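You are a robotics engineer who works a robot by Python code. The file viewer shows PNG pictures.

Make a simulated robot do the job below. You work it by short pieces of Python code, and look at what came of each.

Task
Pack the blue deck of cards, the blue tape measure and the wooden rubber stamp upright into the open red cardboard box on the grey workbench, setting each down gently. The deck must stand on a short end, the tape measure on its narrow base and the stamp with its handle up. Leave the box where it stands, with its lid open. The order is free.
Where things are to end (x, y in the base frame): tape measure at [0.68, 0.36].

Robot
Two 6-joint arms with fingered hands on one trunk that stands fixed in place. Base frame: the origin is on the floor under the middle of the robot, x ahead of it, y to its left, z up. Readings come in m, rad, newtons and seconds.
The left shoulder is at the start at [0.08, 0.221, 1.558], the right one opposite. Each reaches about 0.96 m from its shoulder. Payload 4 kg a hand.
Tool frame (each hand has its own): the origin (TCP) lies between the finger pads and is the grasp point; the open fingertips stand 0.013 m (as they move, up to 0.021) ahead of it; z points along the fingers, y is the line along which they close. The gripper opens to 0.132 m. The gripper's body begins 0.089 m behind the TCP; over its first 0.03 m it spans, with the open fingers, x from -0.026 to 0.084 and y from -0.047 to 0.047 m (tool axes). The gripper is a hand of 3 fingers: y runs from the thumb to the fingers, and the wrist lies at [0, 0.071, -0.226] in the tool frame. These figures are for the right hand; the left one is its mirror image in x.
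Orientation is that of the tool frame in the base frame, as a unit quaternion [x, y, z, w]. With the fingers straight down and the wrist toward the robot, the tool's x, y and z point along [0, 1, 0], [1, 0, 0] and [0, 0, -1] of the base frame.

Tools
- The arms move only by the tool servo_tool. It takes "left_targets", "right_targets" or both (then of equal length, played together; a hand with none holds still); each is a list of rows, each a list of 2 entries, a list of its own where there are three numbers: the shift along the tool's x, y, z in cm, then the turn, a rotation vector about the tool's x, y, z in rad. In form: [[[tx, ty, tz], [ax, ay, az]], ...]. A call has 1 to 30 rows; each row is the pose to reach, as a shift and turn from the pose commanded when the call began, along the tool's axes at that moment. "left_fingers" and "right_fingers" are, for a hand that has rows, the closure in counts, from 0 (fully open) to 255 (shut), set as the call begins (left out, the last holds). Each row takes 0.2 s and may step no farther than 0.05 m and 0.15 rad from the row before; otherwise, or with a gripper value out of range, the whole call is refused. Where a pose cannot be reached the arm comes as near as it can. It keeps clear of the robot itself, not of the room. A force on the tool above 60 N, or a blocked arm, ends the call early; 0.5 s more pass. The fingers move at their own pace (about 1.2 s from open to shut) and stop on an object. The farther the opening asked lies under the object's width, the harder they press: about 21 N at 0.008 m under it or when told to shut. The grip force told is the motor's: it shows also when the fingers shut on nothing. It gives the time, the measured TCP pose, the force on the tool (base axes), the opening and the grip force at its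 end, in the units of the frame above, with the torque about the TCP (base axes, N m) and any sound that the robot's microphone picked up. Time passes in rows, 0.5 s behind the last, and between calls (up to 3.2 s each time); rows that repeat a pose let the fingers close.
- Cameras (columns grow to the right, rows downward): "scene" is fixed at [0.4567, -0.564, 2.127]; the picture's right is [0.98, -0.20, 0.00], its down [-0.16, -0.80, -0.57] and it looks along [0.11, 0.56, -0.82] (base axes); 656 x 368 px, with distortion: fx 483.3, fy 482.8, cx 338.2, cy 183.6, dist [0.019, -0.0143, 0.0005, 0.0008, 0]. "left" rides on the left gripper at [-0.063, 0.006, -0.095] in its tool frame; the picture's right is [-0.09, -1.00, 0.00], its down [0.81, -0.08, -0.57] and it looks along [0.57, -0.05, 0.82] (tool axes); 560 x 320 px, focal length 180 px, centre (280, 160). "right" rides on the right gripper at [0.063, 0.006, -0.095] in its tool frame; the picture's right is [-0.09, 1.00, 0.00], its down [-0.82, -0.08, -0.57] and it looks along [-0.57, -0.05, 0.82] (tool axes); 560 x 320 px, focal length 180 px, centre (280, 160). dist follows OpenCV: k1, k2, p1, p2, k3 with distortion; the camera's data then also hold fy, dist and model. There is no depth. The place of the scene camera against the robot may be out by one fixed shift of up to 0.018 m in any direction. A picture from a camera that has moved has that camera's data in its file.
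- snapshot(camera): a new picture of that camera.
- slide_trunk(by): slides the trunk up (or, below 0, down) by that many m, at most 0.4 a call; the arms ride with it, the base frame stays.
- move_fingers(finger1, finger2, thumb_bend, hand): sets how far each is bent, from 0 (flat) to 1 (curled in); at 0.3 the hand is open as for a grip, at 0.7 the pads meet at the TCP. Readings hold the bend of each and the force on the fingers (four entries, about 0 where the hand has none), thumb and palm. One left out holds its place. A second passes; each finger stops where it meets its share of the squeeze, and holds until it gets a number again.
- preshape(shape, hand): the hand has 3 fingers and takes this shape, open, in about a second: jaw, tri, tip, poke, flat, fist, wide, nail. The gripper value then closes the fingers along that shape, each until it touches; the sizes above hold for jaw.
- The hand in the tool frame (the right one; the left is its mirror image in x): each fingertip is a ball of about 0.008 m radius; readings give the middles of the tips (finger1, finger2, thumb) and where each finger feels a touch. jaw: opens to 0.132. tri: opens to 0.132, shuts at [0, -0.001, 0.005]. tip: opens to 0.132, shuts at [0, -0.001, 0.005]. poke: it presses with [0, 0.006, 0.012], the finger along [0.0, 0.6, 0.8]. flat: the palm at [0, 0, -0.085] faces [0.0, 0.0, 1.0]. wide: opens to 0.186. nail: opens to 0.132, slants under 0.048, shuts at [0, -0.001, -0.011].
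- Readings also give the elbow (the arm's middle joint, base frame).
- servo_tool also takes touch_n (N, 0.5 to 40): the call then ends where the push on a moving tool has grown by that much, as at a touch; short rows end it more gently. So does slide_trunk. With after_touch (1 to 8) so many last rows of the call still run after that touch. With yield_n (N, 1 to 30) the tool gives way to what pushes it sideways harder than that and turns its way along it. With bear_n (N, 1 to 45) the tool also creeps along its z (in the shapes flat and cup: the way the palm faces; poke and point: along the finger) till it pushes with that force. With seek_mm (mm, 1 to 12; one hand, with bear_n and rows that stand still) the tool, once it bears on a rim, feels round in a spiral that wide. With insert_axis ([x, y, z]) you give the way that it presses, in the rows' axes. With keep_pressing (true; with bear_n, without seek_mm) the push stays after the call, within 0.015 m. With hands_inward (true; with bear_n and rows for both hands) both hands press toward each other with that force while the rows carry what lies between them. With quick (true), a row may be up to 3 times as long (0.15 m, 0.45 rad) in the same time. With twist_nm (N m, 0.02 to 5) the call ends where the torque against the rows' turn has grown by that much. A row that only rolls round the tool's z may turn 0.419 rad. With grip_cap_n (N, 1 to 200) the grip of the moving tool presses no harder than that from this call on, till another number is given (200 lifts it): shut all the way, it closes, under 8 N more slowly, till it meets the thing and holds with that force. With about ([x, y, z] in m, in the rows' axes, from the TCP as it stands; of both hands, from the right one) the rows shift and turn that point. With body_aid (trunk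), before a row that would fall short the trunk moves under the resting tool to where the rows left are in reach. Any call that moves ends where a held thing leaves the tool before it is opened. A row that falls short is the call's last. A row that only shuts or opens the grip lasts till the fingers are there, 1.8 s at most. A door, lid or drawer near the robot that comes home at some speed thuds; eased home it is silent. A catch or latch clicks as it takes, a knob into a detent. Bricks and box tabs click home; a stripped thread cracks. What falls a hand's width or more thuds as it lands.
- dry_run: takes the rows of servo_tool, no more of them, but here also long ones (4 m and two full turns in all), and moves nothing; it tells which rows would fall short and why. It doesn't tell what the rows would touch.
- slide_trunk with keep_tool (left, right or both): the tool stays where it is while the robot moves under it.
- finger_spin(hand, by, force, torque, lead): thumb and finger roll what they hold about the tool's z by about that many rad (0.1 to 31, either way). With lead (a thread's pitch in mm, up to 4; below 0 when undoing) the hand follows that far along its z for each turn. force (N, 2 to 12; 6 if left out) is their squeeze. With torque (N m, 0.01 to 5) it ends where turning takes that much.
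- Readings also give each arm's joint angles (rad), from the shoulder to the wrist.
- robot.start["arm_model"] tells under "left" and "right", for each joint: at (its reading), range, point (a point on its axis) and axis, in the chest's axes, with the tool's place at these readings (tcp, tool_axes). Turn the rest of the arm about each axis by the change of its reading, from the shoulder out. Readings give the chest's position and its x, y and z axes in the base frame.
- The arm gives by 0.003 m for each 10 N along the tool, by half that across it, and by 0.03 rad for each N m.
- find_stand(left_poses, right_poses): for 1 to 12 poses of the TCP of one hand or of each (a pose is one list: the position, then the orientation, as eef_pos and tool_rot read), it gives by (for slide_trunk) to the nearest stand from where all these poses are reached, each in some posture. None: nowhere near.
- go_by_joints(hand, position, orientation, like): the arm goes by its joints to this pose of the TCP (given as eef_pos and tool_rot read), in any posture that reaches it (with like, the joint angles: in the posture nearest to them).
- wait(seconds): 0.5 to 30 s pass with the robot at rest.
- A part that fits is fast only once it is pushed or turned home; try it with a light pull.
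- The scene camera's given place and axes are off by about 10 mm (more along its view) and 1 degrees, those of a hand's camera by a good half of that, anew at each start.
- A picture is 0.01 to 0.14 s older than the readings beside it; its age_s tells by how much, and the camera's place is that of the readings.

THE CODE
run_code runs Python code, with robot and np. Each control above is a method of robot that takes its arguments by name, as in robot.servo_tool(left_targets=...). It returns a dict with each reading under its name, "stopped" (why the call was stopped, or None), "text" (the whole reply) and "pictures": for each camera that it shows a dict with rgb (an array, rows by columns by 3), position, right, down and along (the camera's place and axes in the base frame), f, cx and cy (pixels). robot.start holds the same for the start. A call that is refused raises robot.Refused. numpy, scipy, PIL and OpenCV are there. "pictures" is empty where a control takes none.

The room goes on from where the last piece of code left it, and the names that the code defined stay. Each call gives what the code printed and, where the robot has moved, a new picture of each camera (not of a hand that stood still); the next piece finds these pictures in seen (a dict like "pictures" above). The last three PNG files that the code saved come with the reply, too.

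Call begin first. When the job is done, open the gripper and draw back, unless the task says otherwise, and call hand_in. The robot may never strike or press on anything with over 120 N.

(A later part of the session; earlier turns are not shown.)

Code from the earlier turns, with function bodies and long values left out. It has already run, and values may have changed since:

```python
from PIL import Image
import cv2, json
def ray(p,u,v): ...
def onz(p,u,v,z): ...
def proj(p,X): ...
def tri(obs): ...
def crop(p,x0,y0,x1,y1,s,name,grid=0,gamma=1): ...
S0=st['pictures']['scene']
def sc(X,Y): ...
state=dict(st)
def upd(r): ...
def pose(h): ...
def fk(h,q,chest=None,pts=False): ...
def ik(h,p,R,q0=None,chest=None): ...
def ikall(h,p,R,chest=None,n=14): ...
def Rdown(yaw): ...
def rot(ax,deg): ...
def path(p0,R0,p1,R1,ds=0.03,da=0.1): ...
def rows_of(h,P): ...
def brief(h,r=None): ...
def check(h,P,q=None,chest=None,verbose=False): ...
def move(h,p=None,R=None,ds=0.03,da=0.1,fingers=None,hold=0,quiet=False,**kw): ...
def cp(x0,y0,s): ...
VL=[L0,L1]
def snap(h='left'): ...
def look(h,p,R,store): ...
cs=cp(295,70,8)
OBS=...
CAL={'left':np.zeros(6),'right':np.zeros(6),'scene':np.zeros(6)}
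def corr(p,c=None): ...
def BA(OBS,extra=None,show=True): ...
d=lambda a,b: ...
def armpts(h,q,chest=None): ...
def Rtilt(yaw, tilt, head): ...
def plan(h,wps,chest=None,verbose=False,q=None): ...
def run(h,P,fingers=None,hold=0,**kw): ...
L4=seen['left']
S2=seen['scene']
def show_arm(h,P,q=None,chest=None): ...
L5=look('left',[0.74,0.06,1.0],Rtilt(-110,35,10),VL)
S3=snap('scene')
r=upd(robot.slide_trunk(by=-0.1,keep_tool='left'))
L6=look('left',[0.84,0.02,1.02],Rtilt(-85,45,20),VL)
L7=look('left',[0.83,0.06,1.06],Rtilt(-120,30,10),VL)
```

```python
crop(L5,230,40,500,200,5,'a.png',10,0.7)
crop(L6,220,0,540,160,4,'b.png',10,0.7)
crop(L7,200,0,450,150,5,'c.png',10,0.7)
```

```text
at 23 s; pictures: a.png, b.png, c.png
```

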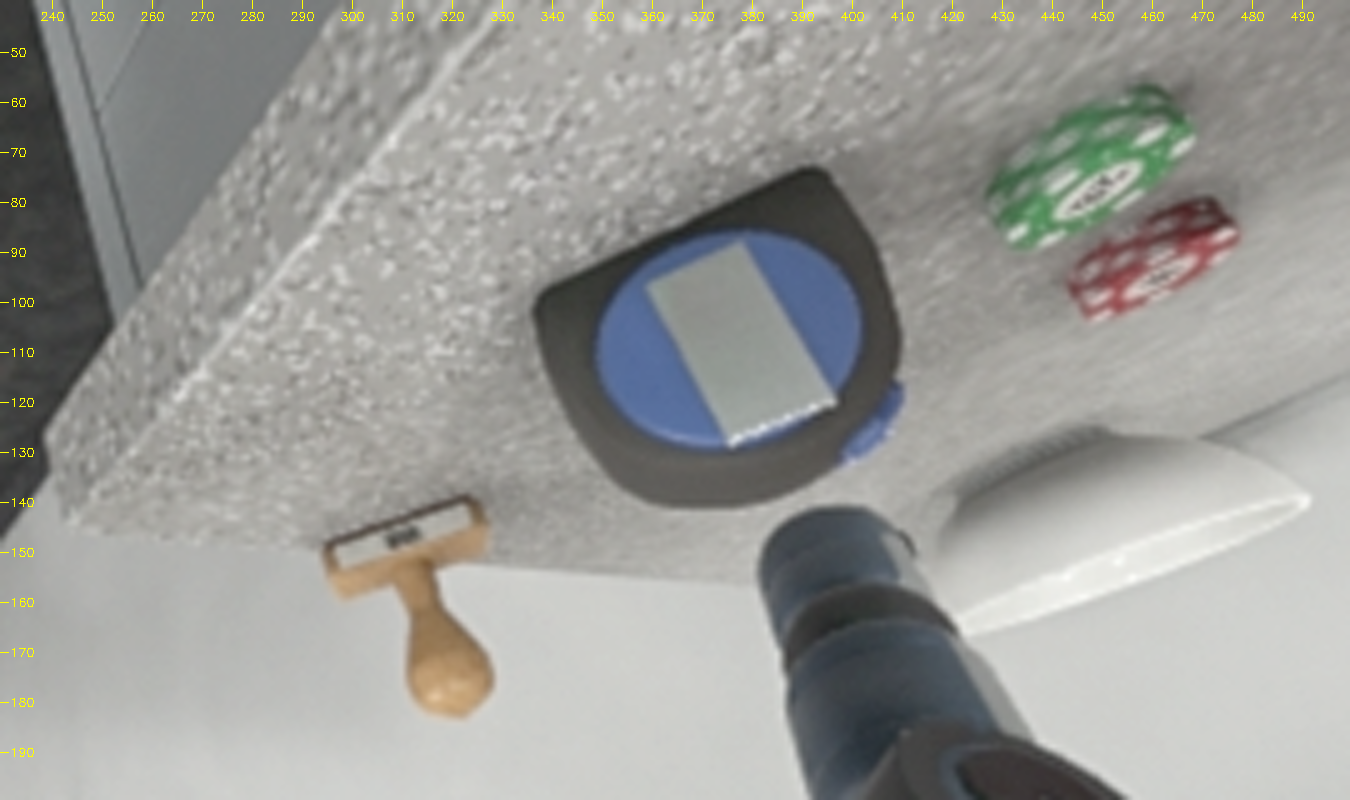

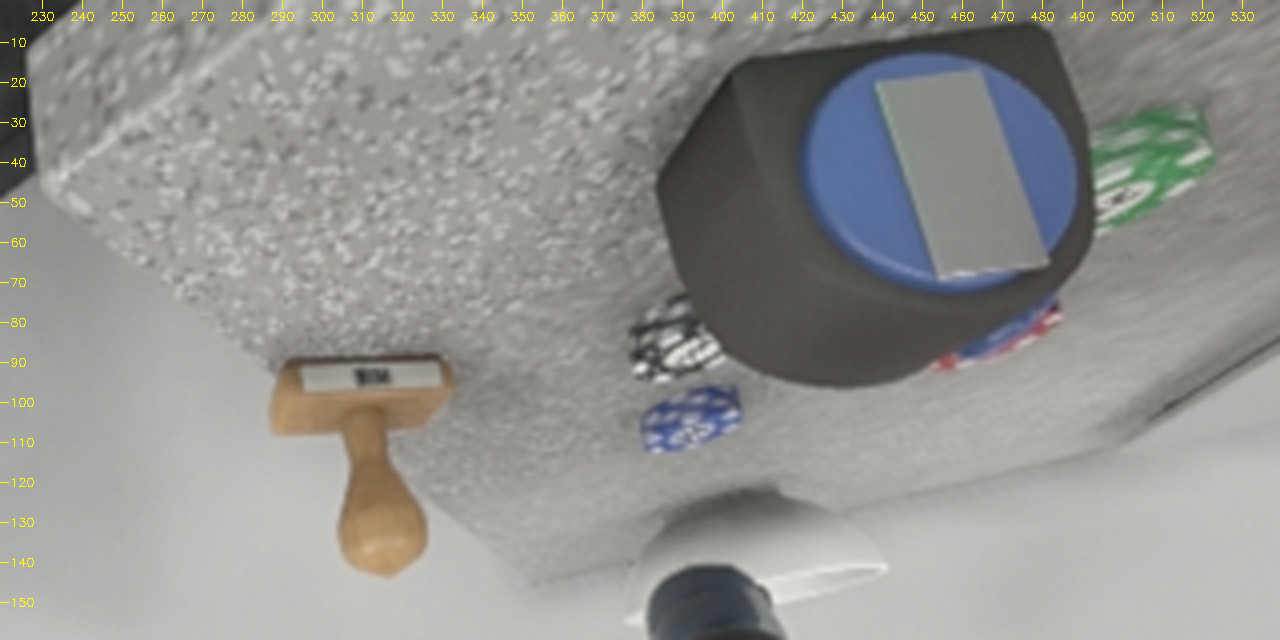

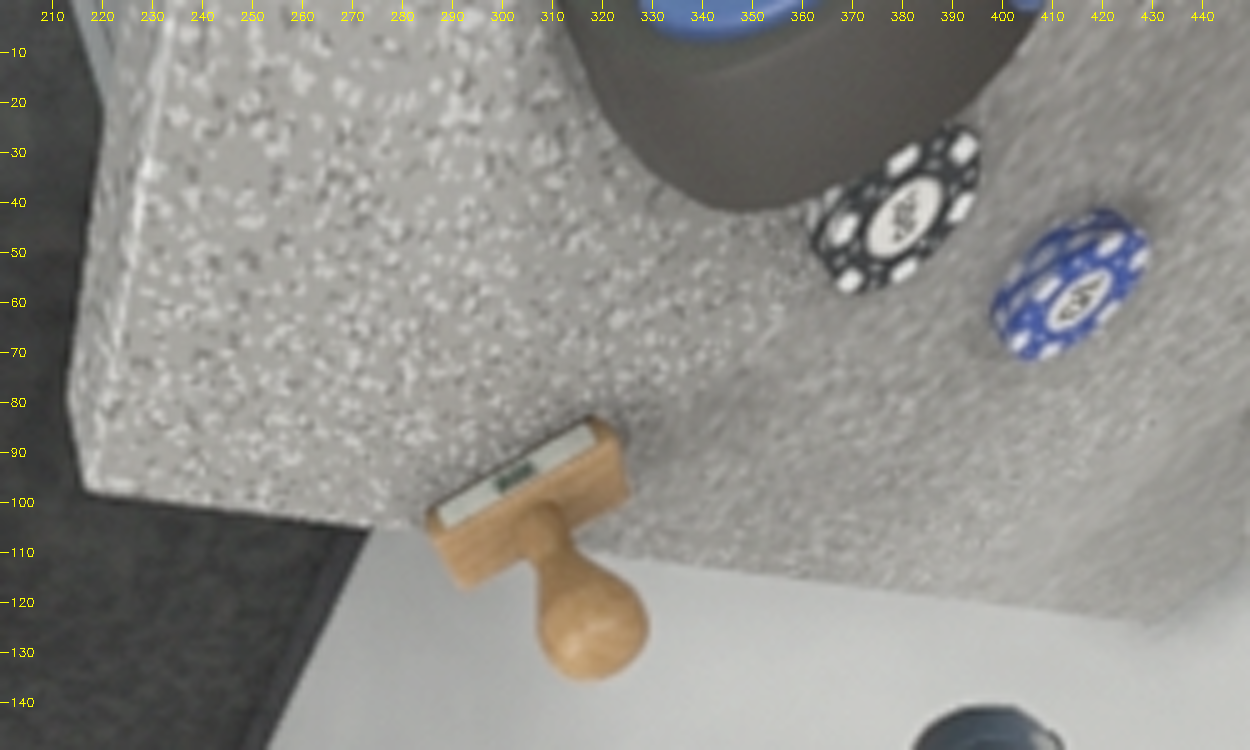

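```python
a5=cp(230,40,5);a6=cp(220,0,4);a7=cp(200,0,5);s2=cp(380,160,12)
OBS.update({
'clipBR':[(L5,*a5(645,285)),(L6,*a6(876,84))],
'clipBL':[(L5,*a5(742,241)),(L6,*a6(980,69))],
'clipTR':[(L5,*a5(730,447)),(L6,*a6(941,279))],
'clipTL':[(L5,*a5(838,403)),(L6,*a6(1050,264))],
'tapeR':[(L5,*a5(537,300)),(L6,*a6(738,64))],
'tapeL':[(L5,*a5(820,167)),(L6,*a6(1043,26))],
'label':[(L5,*a5(403,537)),(L6,*a6(373,376)),(L7,*a7(515,476))],
'labR':[(L5,*a5(335,561)),(L6,*a6(301,377)),(L7,*a7(442,518))],
'labL':[(L5,*a5(470,514)),(L6,*a6(442,375)),(L7,*a7(590,433))],
'knob':[(L5,*a5(450,675)),(L6,*a6(383,532)),(L7,*a7(594,625)),(S0,*s2(880,450))],
'corner':[(L5,*a5(66,520)),(L6,*a6(45,192)),(L7,*a7(86,490))],
'blue':[(L6,*a6(694,431)),(L7,*a7(1077,300)),(S0,*sc(917,514))],
'black':[(L7,*a7(904,218)),(S0,*s2(554,210))],
'green':[(L5,*a5(1098,191)),(S0,*cs(822,743))],
'red':[(L5,*a5(1160,276)),(S0,*cs(931,594))],
})
PT=BA(OBS)
```

```text
{'left': array([-0.0038,  0.0021, -0.0002, -0.0079,  0.0024,  0.0108]), 'right': array([ 0., -0.,  0.,  0., -0.,  0.]), 'scene': array([ 0.0134,  0.0019,  0.0063, -0.0053,  0.0142, -0.0099])}
bolt1 [0.414  0.5882 0.9183] [0.1, 0.4, 0.3, 0.3, 0.1]
bolt2 [0.4902 0.514  0.9169] [0.3, 0.1, 0.2, 0.3]
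bolt3 [0.5372 0.7116 0.9202] [0.2, 0.4, 0.4]
boltI [0.3261 0.6929 0.9167] [0.4, 0.5, 0.4]
dFL [0.3672 0.4975 0.9232] [0.5, 0.2, 0.3, 0.1]
dFR [0.4351 0.4346 0.922 ] [0.1, 0.2, 0.4, 0.3]
dBR [0.4799 0.4837 0.9226] [0.3, 0.1, 0.3, 0.1]
dBL [0.4122 0.5464 0.9213] [0.3, 0.3, 0.2, 0.3]
dc [0.4235 0.4904 0.9222] [0.5, 0.3, 0.0, 0.1]
bFL0 [0.5873 0.3889 0.9069] [0.1, 0.2, 0.2]
bFR0 [0.682  0.2626 0.9101] [0.2, 0.3, 0.2]
bBL0 [0.747  0.5096 0.9067] [0.5, 0.5]
bFL1 [0.5889 0.3898 1.0321] [0.2, 0.3, 0.3]
bFR1 [0.6832 0.2639 1.0344] [1.6, 0.9, 0.2]
bBL1 [0.744  0.5095 1.0325] [0.1, 0.3, 0.2]
bBR1 [0.8381 0.3828 1.035 ] [0.1, 0.1]
clipBR [0.8244 0.1585 0.9237] [0.3, 0.2]
clipBL [0.8193 0.1799 0.9233] [0.1, 0.0]
clipTR [0.8242 0.1582 0.969 ] [0.4, 0.2]
clipTL [0.8195 0.1801 0.9685] [0.4, 0.3]
tapeR [0.8336 0.1374 0.9113] [0.3, 0.2]
tapeL [0.8187 0.2034 0.9104] [0.4, 0.3]
label [0.9421 0.0985 0.9183] [0.1, 0.3, 0.2]
labR [0.9435 0.073  0.9182] [0.4, 0.1, 0.5]
labL [0.9398 0.1232 0.919 ] [0.5, 0.4, 0.2]
knob [0.9582 0.1001 0.9686] [0.2, 0.4, 0.5, 0.3]
corner [ 0.8806 -0.0074  0.9096] [3.2, 0.4, 0.4]
blue [0.984  0.2746 0.9207] [0.1, 0.1, 0.1]
black [0.9221 0.2127 0.9199] [0.0, 0.1]
green [0.8512 0.2835 0.9205] [0.1, 0.2]
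red [0.9149 0.3469 0.9198] [0.0, 0.1]
at 23 s; pictures: none, as the robot has not moved
```

```python
ZT=0.907;SC=corr(S0)
print('far corner',onz(corr(L6),*a6(657,185),0.911), 'scene', onz(SC,*s2(305,530),0.909),onz(SC,*s2(405,497),0.909))
Sn=seen['scene'];Sn['cam']='scene';Snc=corr(Sn)
im=cv2.resize(Sn['rgb'][110:270,170:470],None,fx=4,fy=4,interpolation=cv2.INTER_CUBIC)
im=(255*(im/255.)**0.7).astype(np.uint8)
p,R,P=fk('left',state['left_joint angles'],None,True)
pts=P[3:]+[p-0.089*R[:,2],p]
for X in pts:
    u,v=(proj(Snc,X)[0]-(170,110)+.5)*4;dist=(X-Snc['position'])@Snc['along']
    cv2.circle(im,(int(u),int(v)),3,(255,0,0),-1);cv2.circle(im,(int(u),int(v)),int(0.05/dist*483*4),(255,255,0),1)
    print(X)
Image.fromarray(im).save('a.png')
print([ (R.T@(X-p)).round(3) for X in P[5:]])
```

```text
far corner [0.8651 0.146  0.911 ] scene [0.8365 0.1386 0.909 ] [0.8636 0.1433 0.909 ]
[0.3947 0.0951 1.0916]
[0.5002 0.0533 1.1148]
[ 0.6861 -0.0205  1.2334]
[0.7311 0.0227 1.2016]
[0.7828 0.0521 1.1382]
[0.8269 0.06   1.0613]
[array([-0.   ,  0.071, -0.226]), array([-0.   ,  0.026, -0.172])]
at 23 s; pictures: a.png
```

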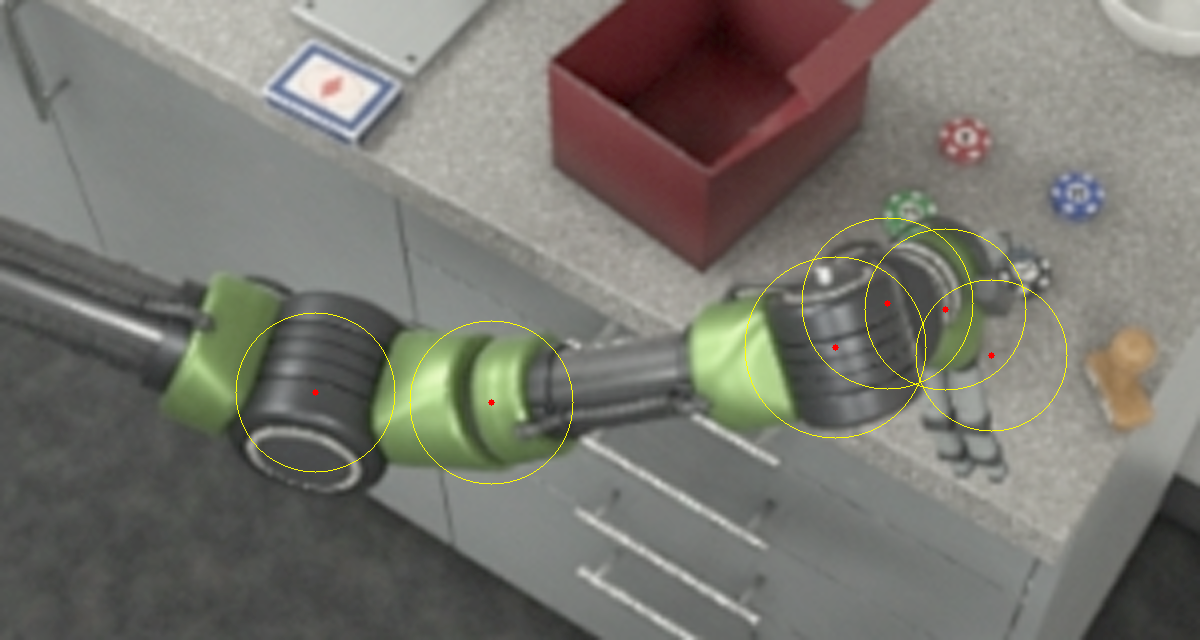

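```python
def fingers(h,c,n=4,**kw):
    r=upd(robot.servo_tool(**{h+'_targets':[[[0,0,0],[0,0,0]]]*n,h+'_fingers':int(c)},**kw));
    print(c,'w',state[h+'_gripper_width'],'gf',state[h+'_finger_force'],state[h+'_fingertips'],state[h+'_finger forces'],'F',state[h+'_force'],state['stopped']);return r
def rectify(pic,h,xpl,s=4000):
    p,R=pose(h);ys=np.arange(-.09,.09,1/s);zs=np.arange(-.1,.03,1/s)
    Y,Z=np.meshgrid(ys,zs);X=p+np.stack([np.full(Y.shape,xpl),Y,Z],-1).reshape(-1,3)@R.T
    uv=proj(corr(pic),X).reshape(*Y.shape,2).astype(np.float32)
    im=cv2.remap(pic['rgb'],uv[...,0],uv[...,1],cv2.INTER_LINEAR)
    im=(255*(im/255.)**.7).astype(np.uint8)
    for y in np.arange(-.08,.081,.02):
        x=int((y+.09)*s);cv2.line(im,(x,0),(x,im.shape[0]),(255,255,0),1);cv2.putText(im,'%d'%round(y*1000),(x+2,12),0,.4,(255,255,0),1)
    for z in np.arange(-.08,.021,.02):
        x=int((z+.1)*s);cv2.line(im,(0,x),(im.shape[1],x),(255,255,0),1);cv2.putText(im,'%d'%round(z*1000),(2,x-2),0,.4,(255,255,0),1)
    return im
def snap(h='left'):
    p=robot.snapshot(camera=h)['pictures'][h];p['cam']=h;return p
ims=[]
for c in (100,158,200):
    fingers('left',c);pic=snap();ims.append(np.hstack([rectify(pic,'left',0),rectify(pic,'left',-0.012)]))
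Image.fromarray(np.vstack(ims)).save('a.png')
```

```text
100 w 0.081 gf 0.0 [[-0.0118, 0.0482, 0.0047], [0.0126, 0.0482, 0.005], [-0.0006, -0.049, 0.0036]] [0.1, 0.0, 0.0, 0.0, 0.1, 0.1] F [0.0, 0.7, -0.2] None
158 w 0.0498 gf 0.1 [[-0.012, 0.0328, 0.0047], [0.0124, 0.0327, 0.0058], [0.0007, -0.034, 0.0042]] [0.1, 0.1, 0.1, 0.1, 0.1, 0.0] F [-0.1, 0.6, -0.3] None
200 w 0.0275 gf 0.1 [[-0.0121, 0.0221, 0.0063], [0.0119, 0.0223, 0.006], [0.0009, -0.0231, 0.0044]] [0.0, 0.0, 0.0, 0.0, 0.0, 0.1] F [0.8, 1.2, -0.2] None
at 28 s; pictures: scene, left, a.png
```

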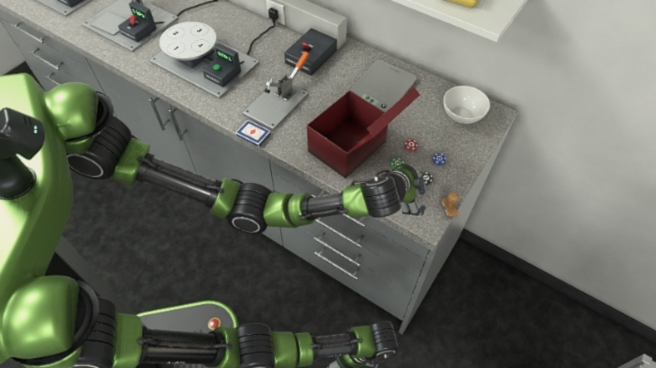

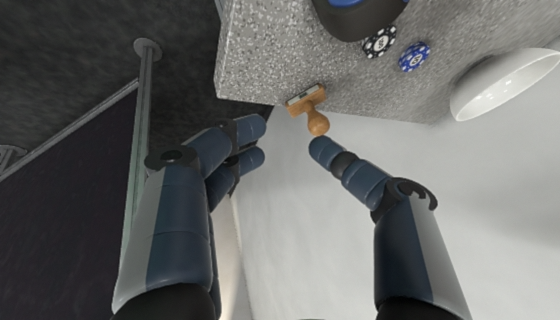

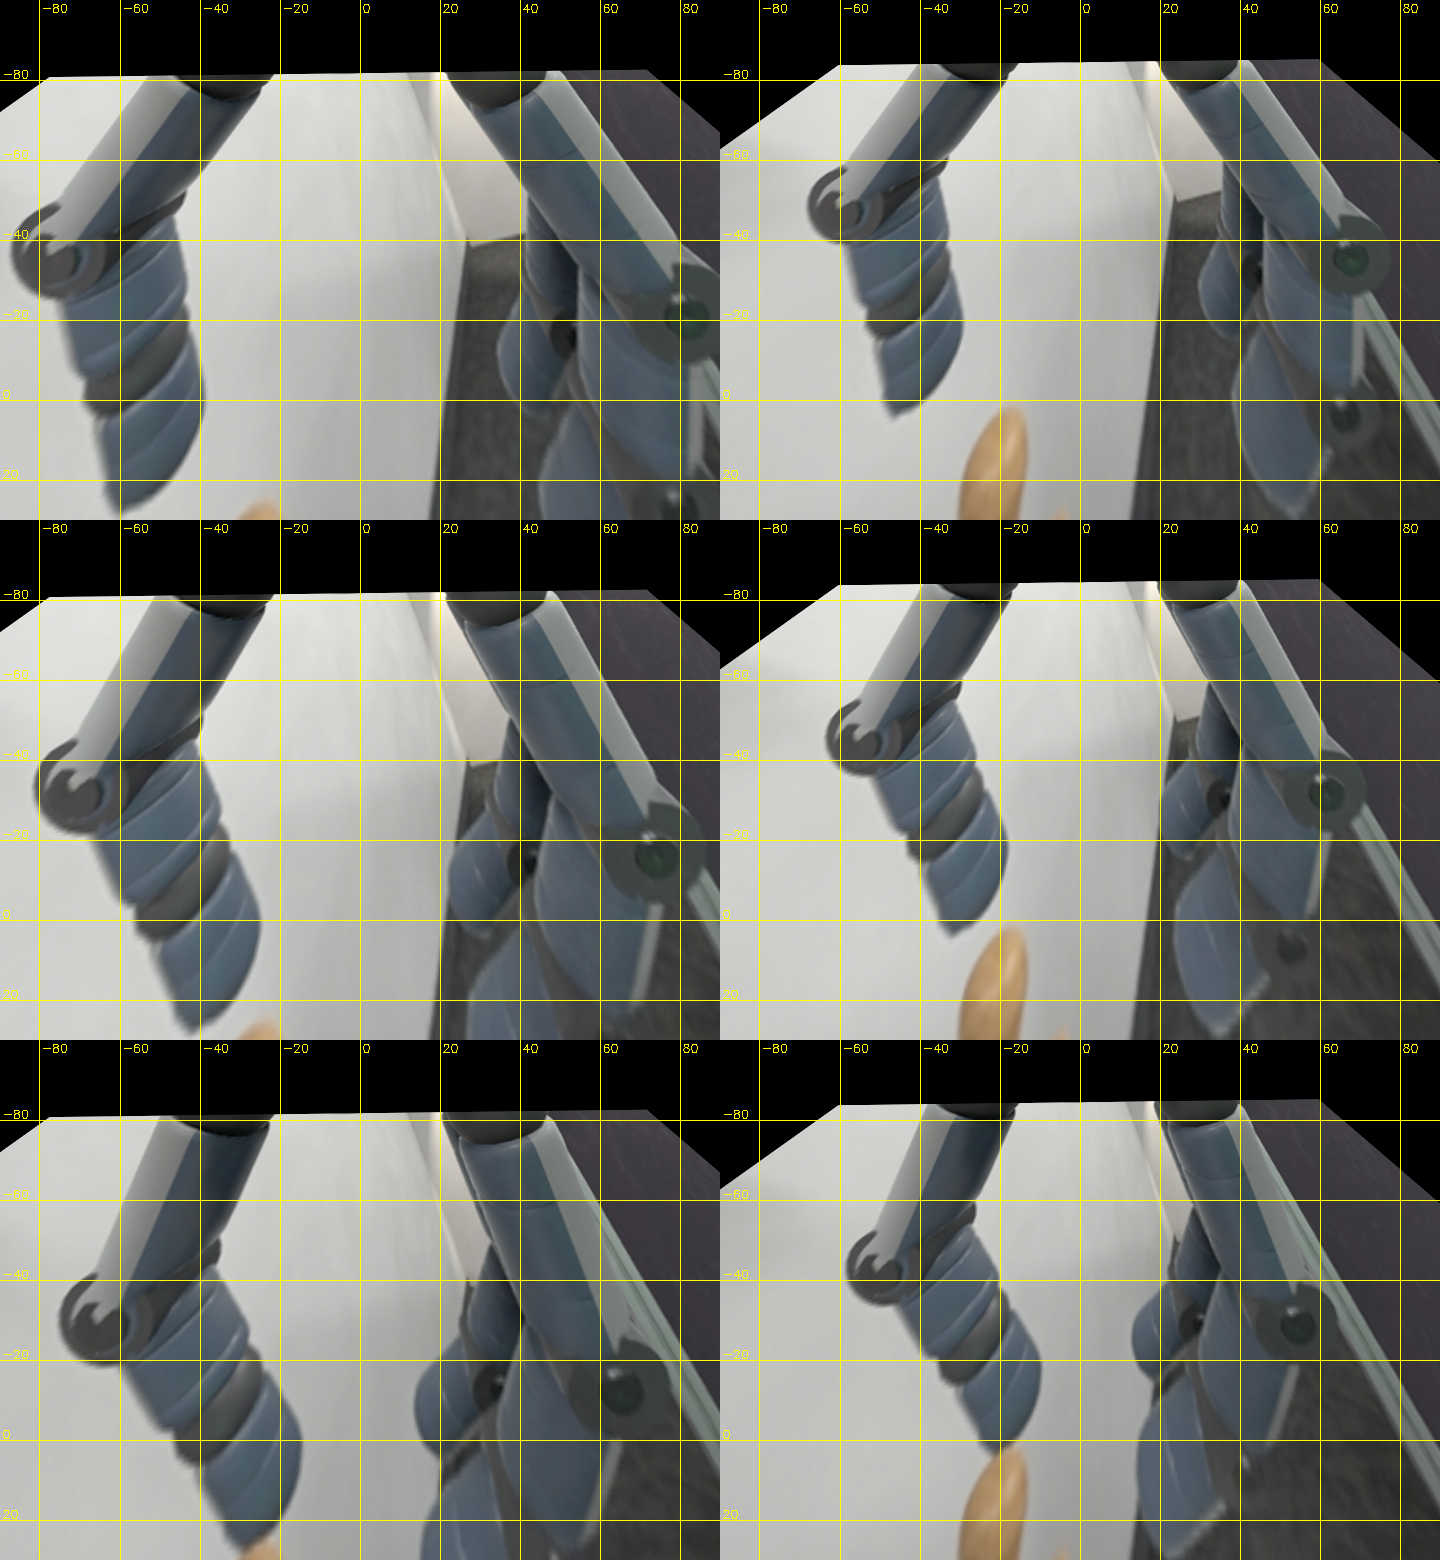

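```python
from scipy.spatial import cKDTree
BC=np.array([0.7136,0.3865,0]);U=np.array([0.792,0.610,0]);U/=np.linalg.norm(U);V=np.array([U[1],-U[0],0]);Z=np.array([0,0,1.])
def B(u,v,z): return BC+u*U+v*V+z*Z
def toB(p): p=np.array(p);return np.array([(p-BC)@U,(p-BC)@V,p[2]])
NN=np.array([0.676,0.737,0]);NN/=np.linalg.norm(NN);SS=np.array([NN[1],-NN[0],0])
def T(s,n,z): return s*SS+n*NN+z*Z
def quad(o,a,b,d=0.003):
    na=int(np.linalg.norm(a)/d)+2;nb=int(np.linalg.norm(b)/d)+2
    return (o+np.linspace(0,1,na)[:,None,None]*a+np.linspace(0,1,nb)[None,:,None]*b).reshape(-1,3)
HU,HV,ZR=0.097,0.0775,1.034
walls=np.vstack([quad(B(-HU,-HV,ZT),2*HU*U,(ZR-ZT)*Z),quad(B(-HU,HV,ZT),2*HU*U,(ZR-ZT)*Z),quad(B(-HU,-HV,ZT),2*HV*V,(ZR-ZT)*Z),quad(B(HU,-HV,ZT),2*HV*V,(ZR-ZT)*Z)])
# lid from the scene picture
for z in (1.16,1.17,1.18,1.19): print(z,[toB(onz(SC,*cs(*q),z)) for q in((572,468),(628,532),(950,138),(1000,200))])
lid=np.vstack([quad(B(-HU,HV,ZR),2*HU*U,0.079*V+0.139*Z),quad(B(-HU,HV+0.079,ZR+0.139),2*HU*U,-0.026*V+0.016*Z)])
OB={'walls':cKDTree(walls),'lid':cKDTree(lid)}
def seg(a,b,ra,rb,n): return [(np.array(a)+(np.array(b)-np.array(a))*t,ra+(rb-ra)*t) for t in np.linspace(0,1,n)]
def handspheres(w):
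    S=[]
    for x,sg,k in((0,-1,0.044),(0.012,1,0.041),(-0.012,1,0.041)):
        kn=(x,sg*(k+0.21*w),-0.044)
        S+=seg((x,sg*0.028,-0.088),kn,.012,.011,6)+seg(kn,(x,sg*(w/2+0.008),0.005),.011,.008,7)
    for x in(-.016,.016):
        for y in np.linspace(-.035,.035,5):
            for z in(-.101,-.126): S.append((np.array([x,y,z]),.013))
    for x in(-.04,-.056,-.072):
        for y in(-.016,.006,.028):
            for z in(-.101,-.12): S.append((np.array([x,y,z]),.013))
    S+=seg((0,0,-.145),(0,.026,-.172),.045,.045,3)+[(np.array([0,.071,-.226]),.055)]
    return np.array([s[0] for s in S]),np.array([s[1] for s in S])
def clear(p,R,w,q=None,chest=None,h='left'):
    C,r=handspheres(w);C=p+C@R.T
    if q is not None:
        _,_,P=fk(h,q,chest,True);S=seg(P[3],P[4],.065,.045,4)+seg(P[4],P[5],.045,.045,10)+seg(P[1],P[3],.07,.06,8)
        C=np.vstack([C,[s[0] for s in S]]);r=np.r_[r,[s[1] for s in S]]
    out={}
    for k,t in OB.items(): out[k]=float((t.query(C)[0]-r).min())
    dn=np.maximum(0.615-C@NN,0);dz=np.maximum(C[:,2]-ZT,0);out['table']=float((np.hypot(dn,dz)-r).min())
    return out
def checkc(h,P,w,q=None,chest=None):
    q=np.array(state[h+'_joint angles'] if q is None else q);worst=0;jump=0;m={}
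    for p,R in P:
        q2,e=ik(h,p,R,q,chest);worst=max(worst,e);jump=max(jump,np.abs(q2-q).max());q=q2
        for k,v in clear(p,R,w,q,chest,h).items(): m[k]=round(min(m.get(k,9),v),4)
    return q.round(2),round(worst,4),round(float(jump),2),m
TC=np.array([0.8405,0.1747,0]);yawT=-167.3
def Rlean(yaw,lx,ly):
    # lx: wrist leans to tool +x side, ly: to tool +y side (deg)
    R=Rdown(yaw);return R@rot([0,1,0],-lx)@rot([1,0,0],ly)
ch=np.array(state['chest position'])
for dz in (0.05,0,-0.08):
  for lx,ly in((8,0),(10,0),(10,3),(12,3),(10,6),(15,3)):
    R=Rlean(yawT,lx,ly);p=TC+[0,0,ZT+0.052];q,e=ik('left',p,R,[0,1,0,.5,-0.3,-.8,-2.7],ch+[0,0,dz])
    print(dz,lx,ly,q.round(2),round(e,4),{k:round(v,3) for k,v in clear(p,R,0.07,q,ch+[0,0,dz]).items()},p+R@[0,.071,-.226])
```

```text
1.16 [array([-0.0815,  0.1245,  1.16  ]), array([-0.0907,  0.1553,  1.16  ]), array([0.1252, 0.1273, 1.16  ]), array([0.1122, 0.1581, 1.16  ])]
1.17 [array([-0.0887,  0.1295,  1.17  ]), array([-0.0978,  0.1599,  1.17  ]), array([0.1158, 0.1323, 1.17  ]), array([0.1029, 0.1627, 1.17  ])]
1.18 [array([-0.0959,  0.1345,  1.18  ]), array([-0.1049,  0.1646,  1.18  ]), array([0.1065, 0.1373, 1.18  ]), array([0.0937, 0.1674, 1.18  ])]
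1.19 [array([-0.1031,  0.1395,  1.19  ]), array([-0.112 ,  0.1693,  1.19  ]), array([0.0971, 0.1422, 1.19  ]), array([0.0845, 0.172 , 1.19  ])]
0.05 8 0 [-0.13  1.16  0.    0.48 -0.38 -1.03 -2.75] 0.0 {'walls': 0.097, 'lid': 0.024, 'table': 0.037} [0.7782 0.1284 1.1828]
0.05 10 0 [-0.14  1.19  0.    0.41 -0.43 -1.02 -2.73] 0.0 {'walls': 0.101, 'lid': 0.031, 'table': 0.037} [0.7799 0.1208 1.1816]
0.05 10 3 [-0.14  1.09  0.    0.61 -0.43 -1.05 -2.75] 0.0 {'walls': 0.098, 'lid': 0.033, 'table': 0.035} [0.7683 0.1189 1.1776]
0.05 12 3 [-0.15  1.11  0.    0.56 -0.47 -1.04 -2.74] 0.0 {'walls': 0.102, 'lid': 0.04, 'table': 0.034} [0.7699 0.1115 1.1761]
0.05 10 6 [-0.15  1.03  0.    0.73 -0.44 -1.06 -2.77] 0.0 {'walls': 0.095, 'lid': 0.035, 'table': 0.033} [0.7569 0.1172 1.173 ]
0.05 15 3 [-0.17  1.15  0.    0.48 -0.53 -1.03 -2.72] 0.0 {'walls': 0.108, 'lid': 0.05, 'table': 0.034} [0.7724 0.1005 1.1734]
0 8 0 [-0.13  1.17  0.    0.6  -0.36 -1.16 -2.8 ] 0.0 {'walls': 0.097, 'lid': 0.023, 'table': 0.037} [0.7782 0.1284 1.1828]
0 10 0 [-0.14  1.19  0.    0.56 -0.39 -1.15 -2.79] 0.0 {'walls': 0.101, 'lid': 0.03, 'table': 0.037} [0.7799 0.1208 1.1816]
0 10 3 [-0.14  1.12  0.    0.7  -0.4  -1.16 -2.81] 0.0 {'walls': 0.098, 'lid': 0.034, 'table': 0.035} [0.7683 0.1189 1.1776]
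0 12 3 [-0.15  1.13  0.    0.67 -0.44 -1.16 -2.8 ] 0.0 {'walls': 0.102, 'lid': 0.04, 'table': 0.034} [0.7699 0.1115 1.1761]
0 10 6 [-0.15  1.06  0.    0.81 -0.42 -1.16 -2.82] 0.0 {'walls': 0.095, 'lid': 0.035, 'table': 0.033} [0.7569 0.1172 1.173 ]
0 15 3 [-0.17  1.16  0.    0.61 -0.5  -1.15 -2.79] 0.0 {'walls': 0.108, 'lid': 0.05, 'table': 0.034} [0.7724 0.1005 1.1734]
-0.08 8 0 [-0.13  1.26  0.    0.66 -0.34 -1.29 -2.85] 0.0 {'walls': 0.097, 'lid': 0.024, 'table': 0.037} [0.7782 0.1284 1.1828]
-0.08 10 0 [-0.14  1.27  0.    0.63 -0.37 -1.29 -2.85] 0.0 {'walls': 0.101, 'lid': 0.031, 'table': 0.037} [0.7799 0.1208 1.1816]
-0.08 10 3 [-0.14  1.21  0.    0.76 -0.39 -1.3  -2.87] 0.0 {'walls': 0.098, 'lid': 0.035, 'table': 0.035} [0.7683 0.1189 1.1776]
-0.08 12 3 [-0.15  1.22  0.    0.73 -0.42 -1.29 -2.87] 0.0 {'walls': 0.102, 'lid': 0.041, 'table': 0.034} [0.7699 0.1115 1.1761]
-0.08 10 6 [-0.15  1.15  0.    0.86 -0.4  -1.29 -2.88] 0.0 {'walls': 0.095, 'lid': 0.035, 'table': 0.033} [0.7569 0.1172 1.173 ]
-0.08 15 3 [-0.17  1.24  0.    0.68 -0.47 -1.28 -2.87] 0.0 {'walls': 0.108, 'lid': 0.051, 'table': 0.034} [0.7724 0.1005 1.1734]
at 28 s; pictures: none, as the robot has not moved
```

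```python
RT=Rlean(yawT,10,1);pT=TC+[0,0,ZT+0.052]
pre=pT-0.065*RT[:,2]
P,_=plan('left',[([0.815,0.11,1.06],Rlean(-150,15,10)),(pre,RT)]);c=checkc('left',P,0.08);print(c)
P2=path(pre,RT,pT,RT);print(checkc('left',P2,0.08,c[0]))
if c[1]<.002 and min(c[3].values())>.02:
    run('left',P,fingers=100,hold=2)
    L8=snap();crop(L8,130,0,450,240,4,'a.png',10,0.7)
```

```text
(array([-0.16,  1.25,  0.  ,  0.63, -0.39, -1.26, -2.83]), 0.0, 0.09, {'walls': 0.1377, 'lid': 0.0319, 'table': 0.1002})
(array([-0.14,  1.16,  0.  ,  0.61, -0.4 , -1.16, -2.8 ]), 0.0, 0.04, {'walls': 0.0998, 'lid': 0.0312, 'table': 0.0362})
left t 32.3 p [0.8421 0.163  1.0226] y [-0.975 -0.221 -0.019] z [-0.019  0.171 -0.985] F [0.4, 0.5, 0.2] w 0.081 gf 0.0 q [-0.161, 1.229, 0.0, 0.679, -0.391, -1.281, -2.829] stop None
at 32 s; pictures: scene, left, a.png
```

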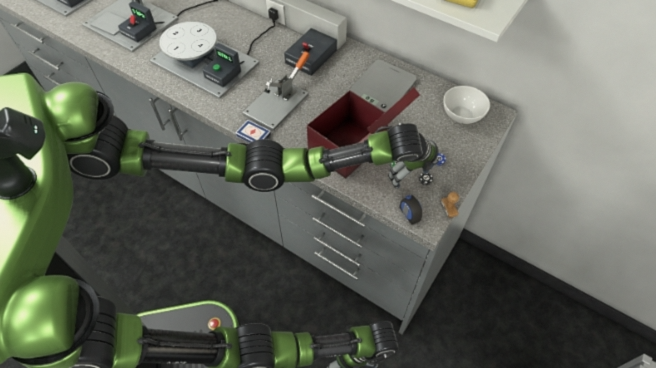

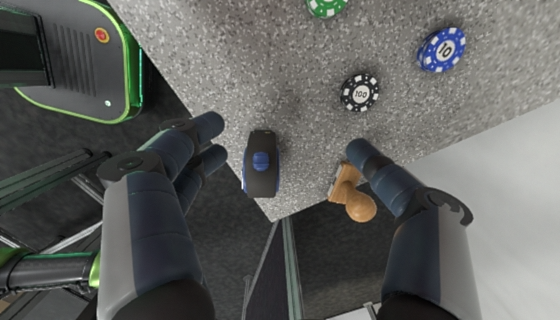

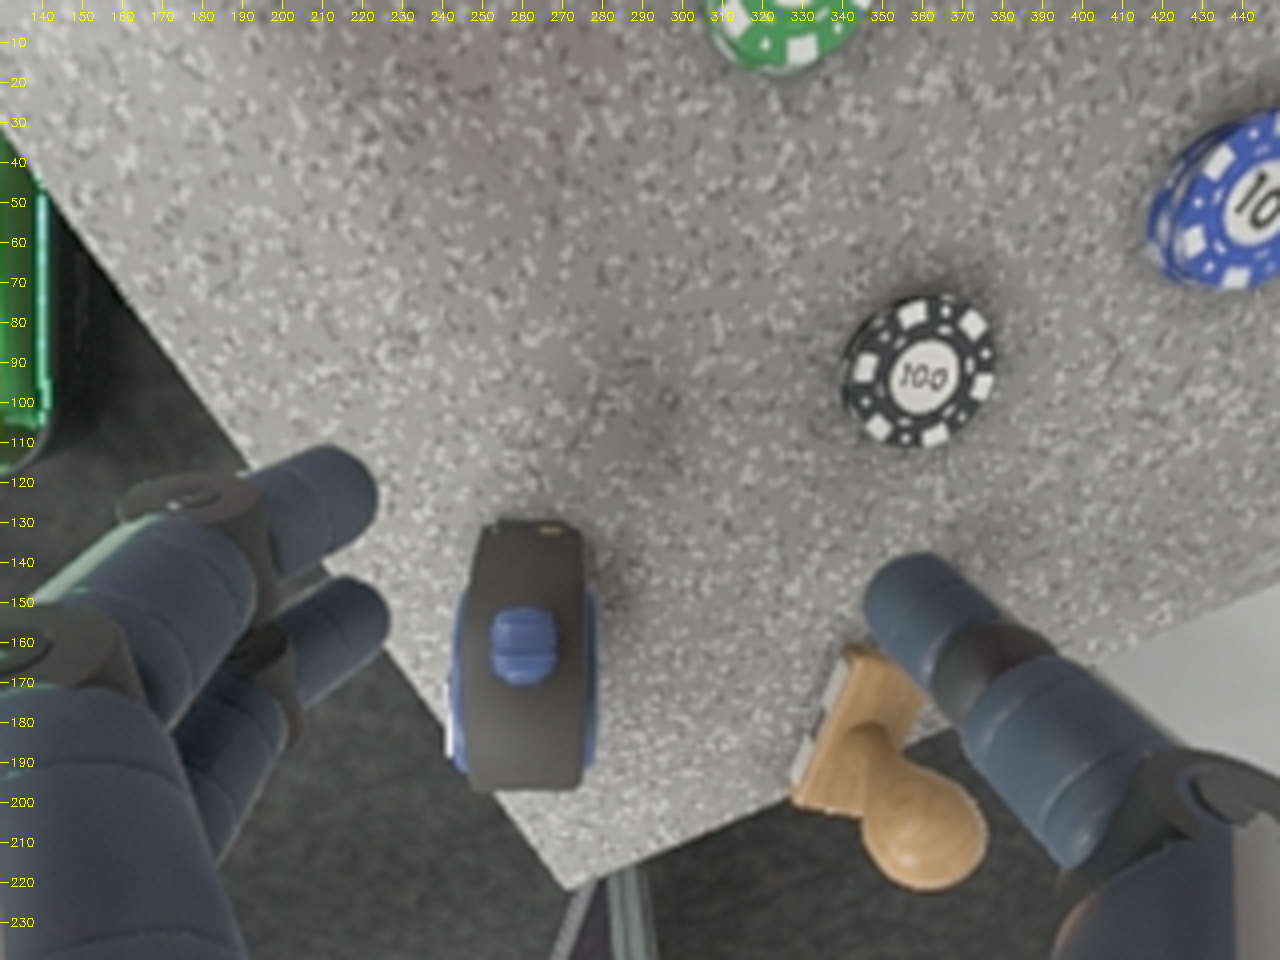

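```python
Sn=snap('scene')
Image.fromarray(np.hstack([cv2.resize(x['rgb'][60:260,290:500],None,fx=3,fy=3,interpolation=cv2.INTER_CUBIC) for x in (S0,Sn)])).save('a.png')
def tape_wire(c,yaw):
    e=np.array([np.cos(np.radians(yaw)),np.sin(np.radians(yaw)),0]);n=np.array([e[1],-e[0],0]);c=np.array([c[0],c[1],ZT])
    out=[]
    for t in(-.015,.015):
        prof=[(-.035,0),(.035,0)]+[(.036*np.cos(a),.037+.036*np.sin(a)) for a in np.linspace(0,np.pi,13)]+[(-.035,0)]
        out.append(np.array([c+a*e+b*Z+t*n for a,b in prof]))
    return out
def overlay(pic,wires,box,s,gamma=.7,col=(255,0,0)):
    x0,y0,x1,y1=box;im=cv2.resize((255*(pic['rgb'][y0:y1,x0:x1]/255.)**gamma).astype(np.uint8),None,fx=s,fy=s,interpolation=cv2.INTER_CUBIC)
    pc=corr(pic)
    for w in wires:
        uv=(proj(pc,w)-(x0,y0)+.5)*s-.5
        cv2.polylines(im,[np.round(uv).astype(np.int32)],False,col,1,cv2.LINE_AA)
    return im
W=tape_wire((0.8418,0.175),102.7)
ims=[overlay(p,W,(200,0,520,210),2) for p in (L5,L6,L7,L8)]
Image.fromarray(np.vstack([np.hstack(ims[:2]),np.hstack(ims[2:])])).save('b.png')
crop(Sn,380,160,480,240,12,'c.png',10,0.7)
print(r['text'][-300:])
```

```text
054], [0.0004, -0.0747, 0.0044]]
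right_joint angles: [0.0, 0.688, 0.0, 0.627, 0.0, -2.011, 0.0]
right_elbow: [0.3461, -0.2203, 0.9929]
trunk travel left (down, up): [-0.511, 0.329]
chest position: [0.0048, -0.0005, 1.2602]
chest axes: [[1.0, 0.0, -0.0035], [0.0, 1.0, 0.0006], [0.0035, -0.0006, 1.0]]
at 32 s; pictures: a.png, b.png, c.png
```

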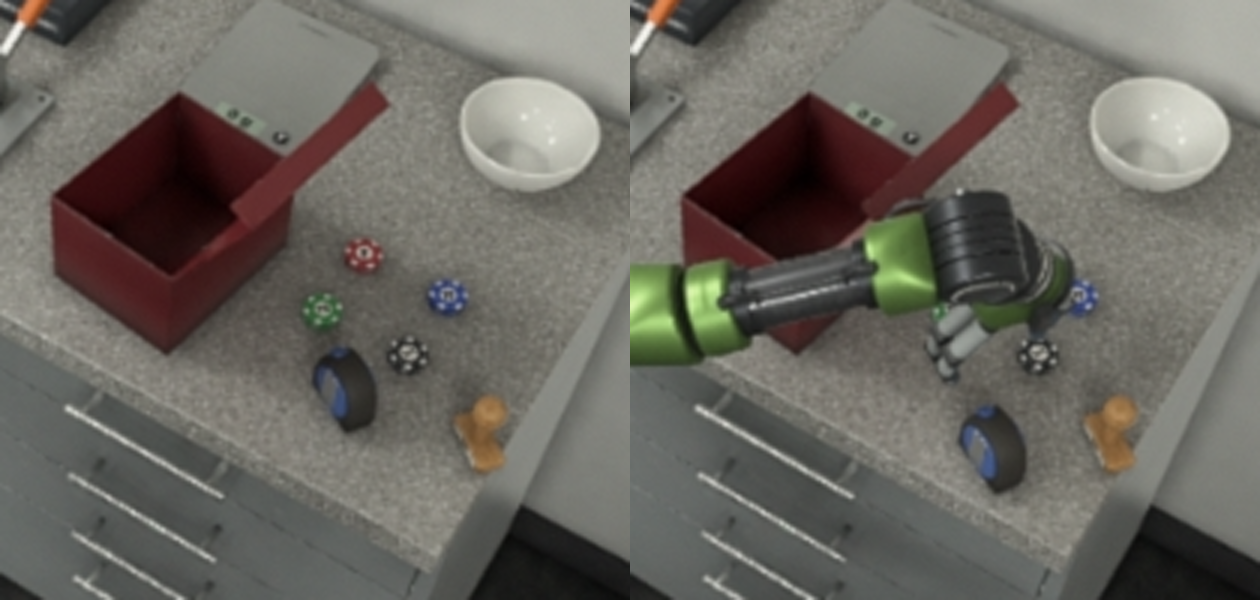

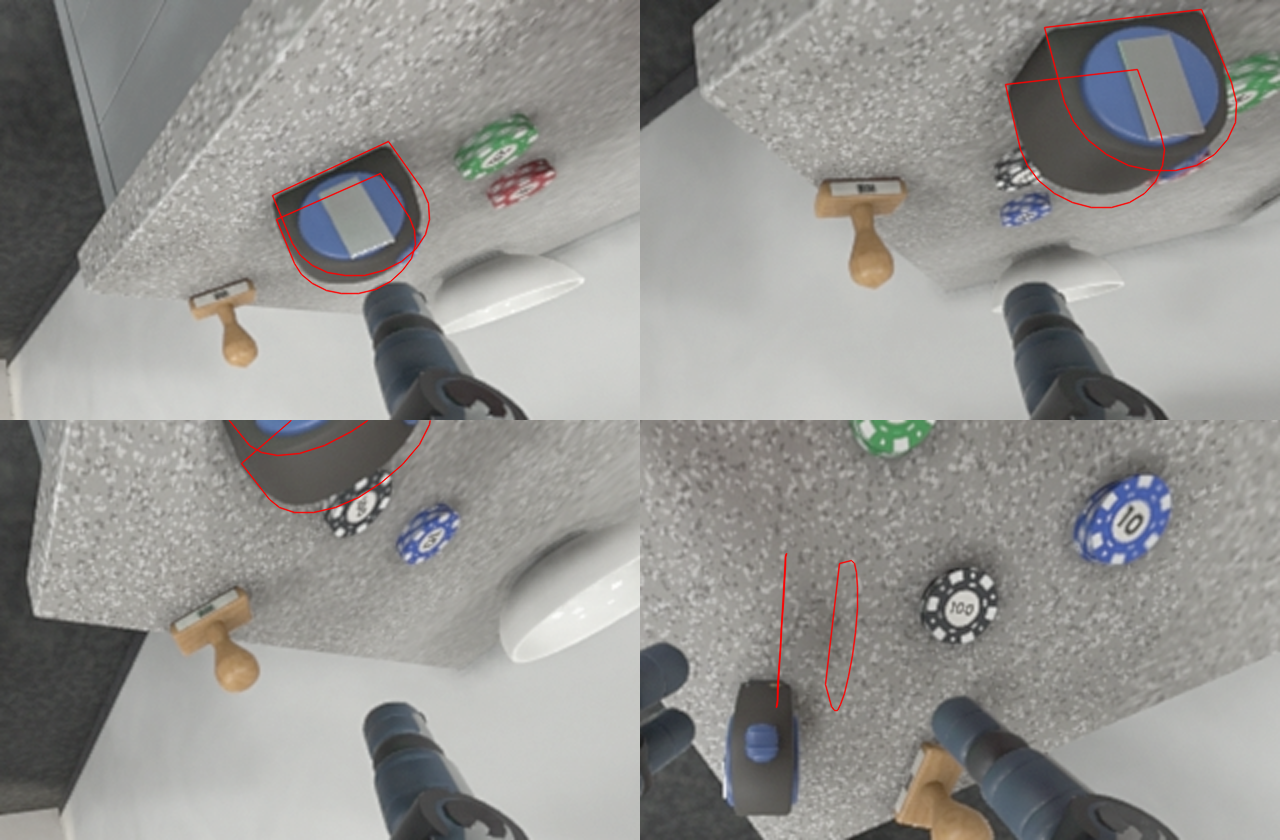

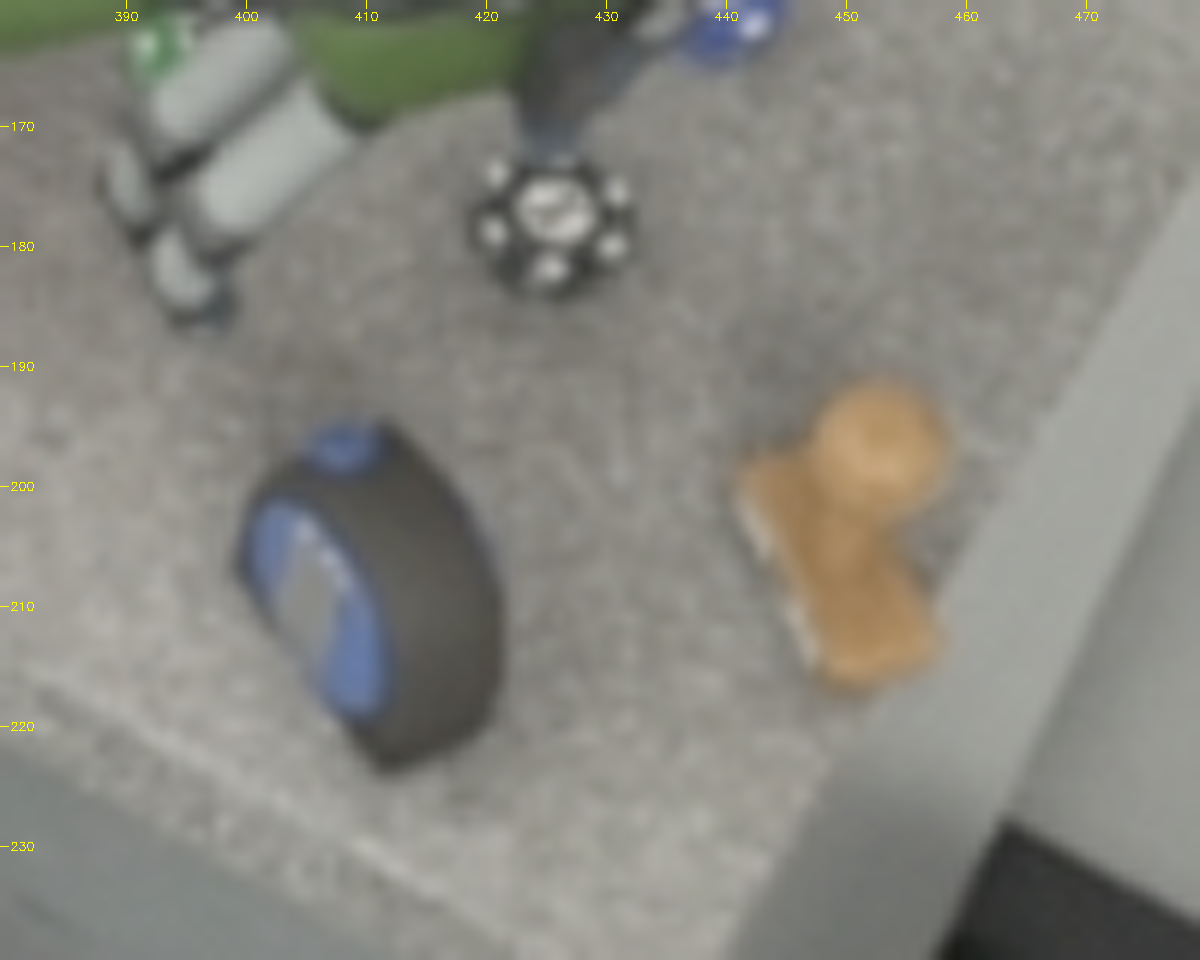

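```python
a8=cp(130,0,4)
OBS['black'].append((L8,*a8(923,377)));OBS['knob'].append((L8,*a8(925,826)));OBS['corner'].append((L8,*a8(566,890)))
OBS['blue'].append((L8,445.5,50.5))
OBS['corner']=OBS['corner'][1:]
PT=BA(OBS,show=False);print(CAL,PT['knob'],PT['black'],PT['corner'],PT['bFL0'],PT['dc'])
SC=corr(S0)
print('button',tri([(corr(L8),*a8(523,645)),(corr(Sn),*s2(343,450))]), 'old',tri([(corr(L5),*a5(875,425)),(SC,*s2(272,212))]))
print('corners',onz(corr(Sn),*s2(385,775),.909),onz(corr(Sn),*s2(485,735),.909),onz(corr(L8),*a8(485,521),.909),onz(corr(L8),*a8(578,521),.909))
print('top',onz(corr(L8),*a8(472,790),.965),onz(corr(L8),*a8(582,790),.965))
def tape_wire(c,yaw,z=None):
    e=np.array([np.cos(np.radians(yaw)),np.sin(np.radians(yaw)),0]);n=np.array([e[1],-e[0],0]);c=np.array([c[0],c[1],ZT if z is None else z])
    out=[]
    for t in(-.015,.015):
        prof=[(-.034,0),(.034,0)]+[(.034*np.cos(a),.034+.034*np.sin(a)) for a in np.linspace(0,np.pi,13)]+[(-.034,0)]
        out.append(np.array([c+a*e+b*Z+t*n for a,b in prof]))
    out.append(np.array([c+a*e+b*Z-.0205*n for a,b in((-.011,.0165),(.011,.0165),(.011,.062),(-.011,.062),(-.011,.0165))]))
    return out
W=tape_wire((0.8375,0.116),98)
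Image.fromarray(np.hstack([overlay(L8,W,(220,110,310,210),7),overlay(Sn,W,(385,180,435,230),14)])).save('a.png')
```

```text
{'left': array([-0.0038,  0.0025, -0.0002, -0.0066,  0.0026,  0.0109]), 'right': array([ 0.,  0., -0., -0., -0., -0.]), 'scene': array([ 0.0131,  0.0019,  0.0075, -0.0052,  0.0142, -0.0092])} [0.9574 0.0999 0.969 ] [0.9191 0.2108 0.9228] [ 0.8803 -0.0074  0.9104] [0.5871 0.389  0.907 ] [0.4234 0.4905 0.9224]
button (array([0.8321, 0.1234, 0.9697]), [0.0005, 0.0005]) old (array([0.8346, 0.1935, 0.9704]), [0.0007, 0.0007])
corners [0.8356 0.0681 0.909 ] [0.8624 0.0742 0.909 ] [0.8134 0.1321 0.909 ] [0.8412 0.1405 0.909 ]
top [0.8299 0.0737 0.965 ] [0.8594 0.0821 0.965 ]
at 32 s; pictures: a.png
```

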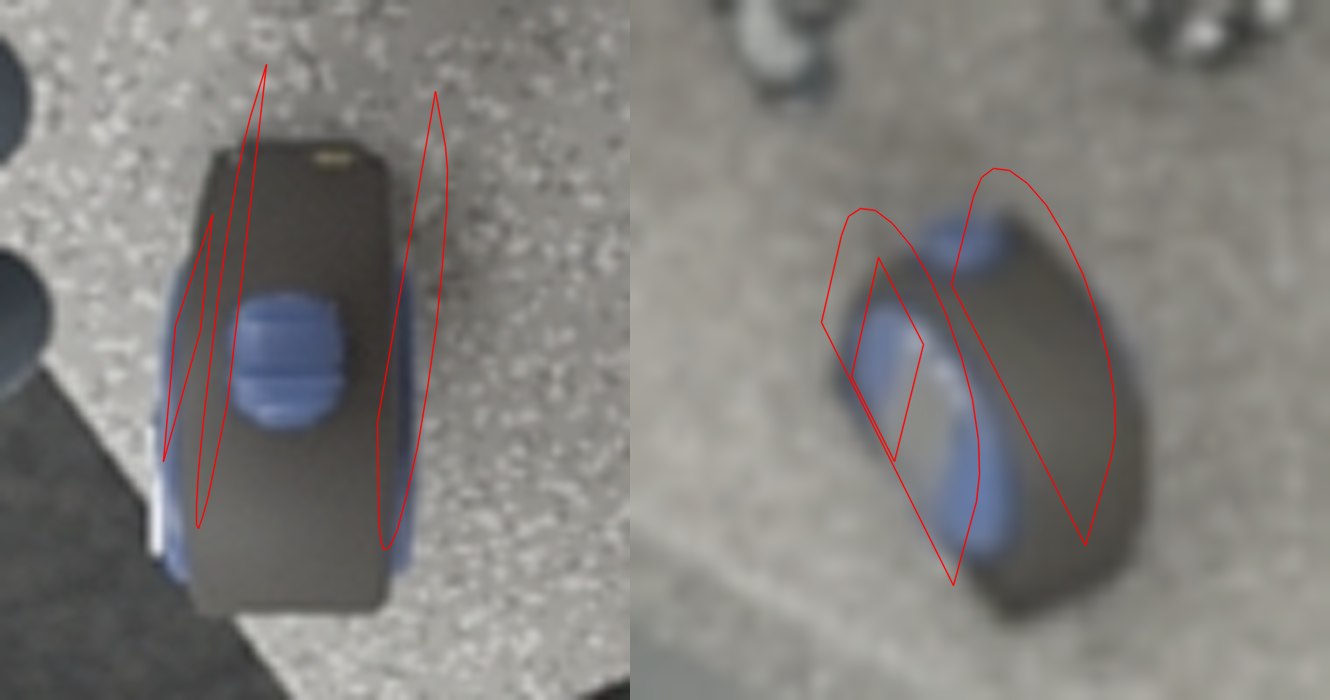

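```python
TC=np.array([0.8372,0.1042,0]);yawT=-161.6
RT=Rlean(yawT,0,0);pT=TC+[0,0,ZT+0.050]
pre=pT-0.05*RT[:,2]
P,_=plan('left',[(pre,RT)]);c=checkc('left',P,0.08);print(c)
P2=path(pre,RT,pT,RT);print(checkc('left',P2,0.08,c[0]))
if c[1]<.002 and min(c[3].values())>.02:
    run('left',P,hold=2)
    L9=snap();Sn=snap('scene')
    W=tape_wire((0.838,0.1042),108.4)
    Image.fromarray(np.hstack([overlay(L9,W,(200,0,380,175),4),overlay(Sn,W,(385,180,435,230),14)])).save('a.png')
```

```text
(array([-0.2 ,  1.22,  0.  ,  0.66, -0.34, -1.27, -2.62]), 0.0, 0.07, {'walls': 0.1425, 'lid': 0.0434, 'table': 0.087})
(array([-0.2 ,  1.17,  0.  ,  0.61, -0.35, -1.17, -2.59]), 0.0, 0.05, {'walls': 0.1334, 'lid': 0.0671, 'table': 0.037})
left t 33.6 p [0.8374 0.1034 1.007 ] y [-0.95  -0.311  0.005] z [-0.004 -0.005 -1.   ] F [-0.6, -0.3, -0.6] w 0.081 gf 0.1 q [-0.197, 1.203, 0.0, 0.698, -0.33, -1.286, -2.634] stop None
at 34 s; pictures: scene, left, a.png
```

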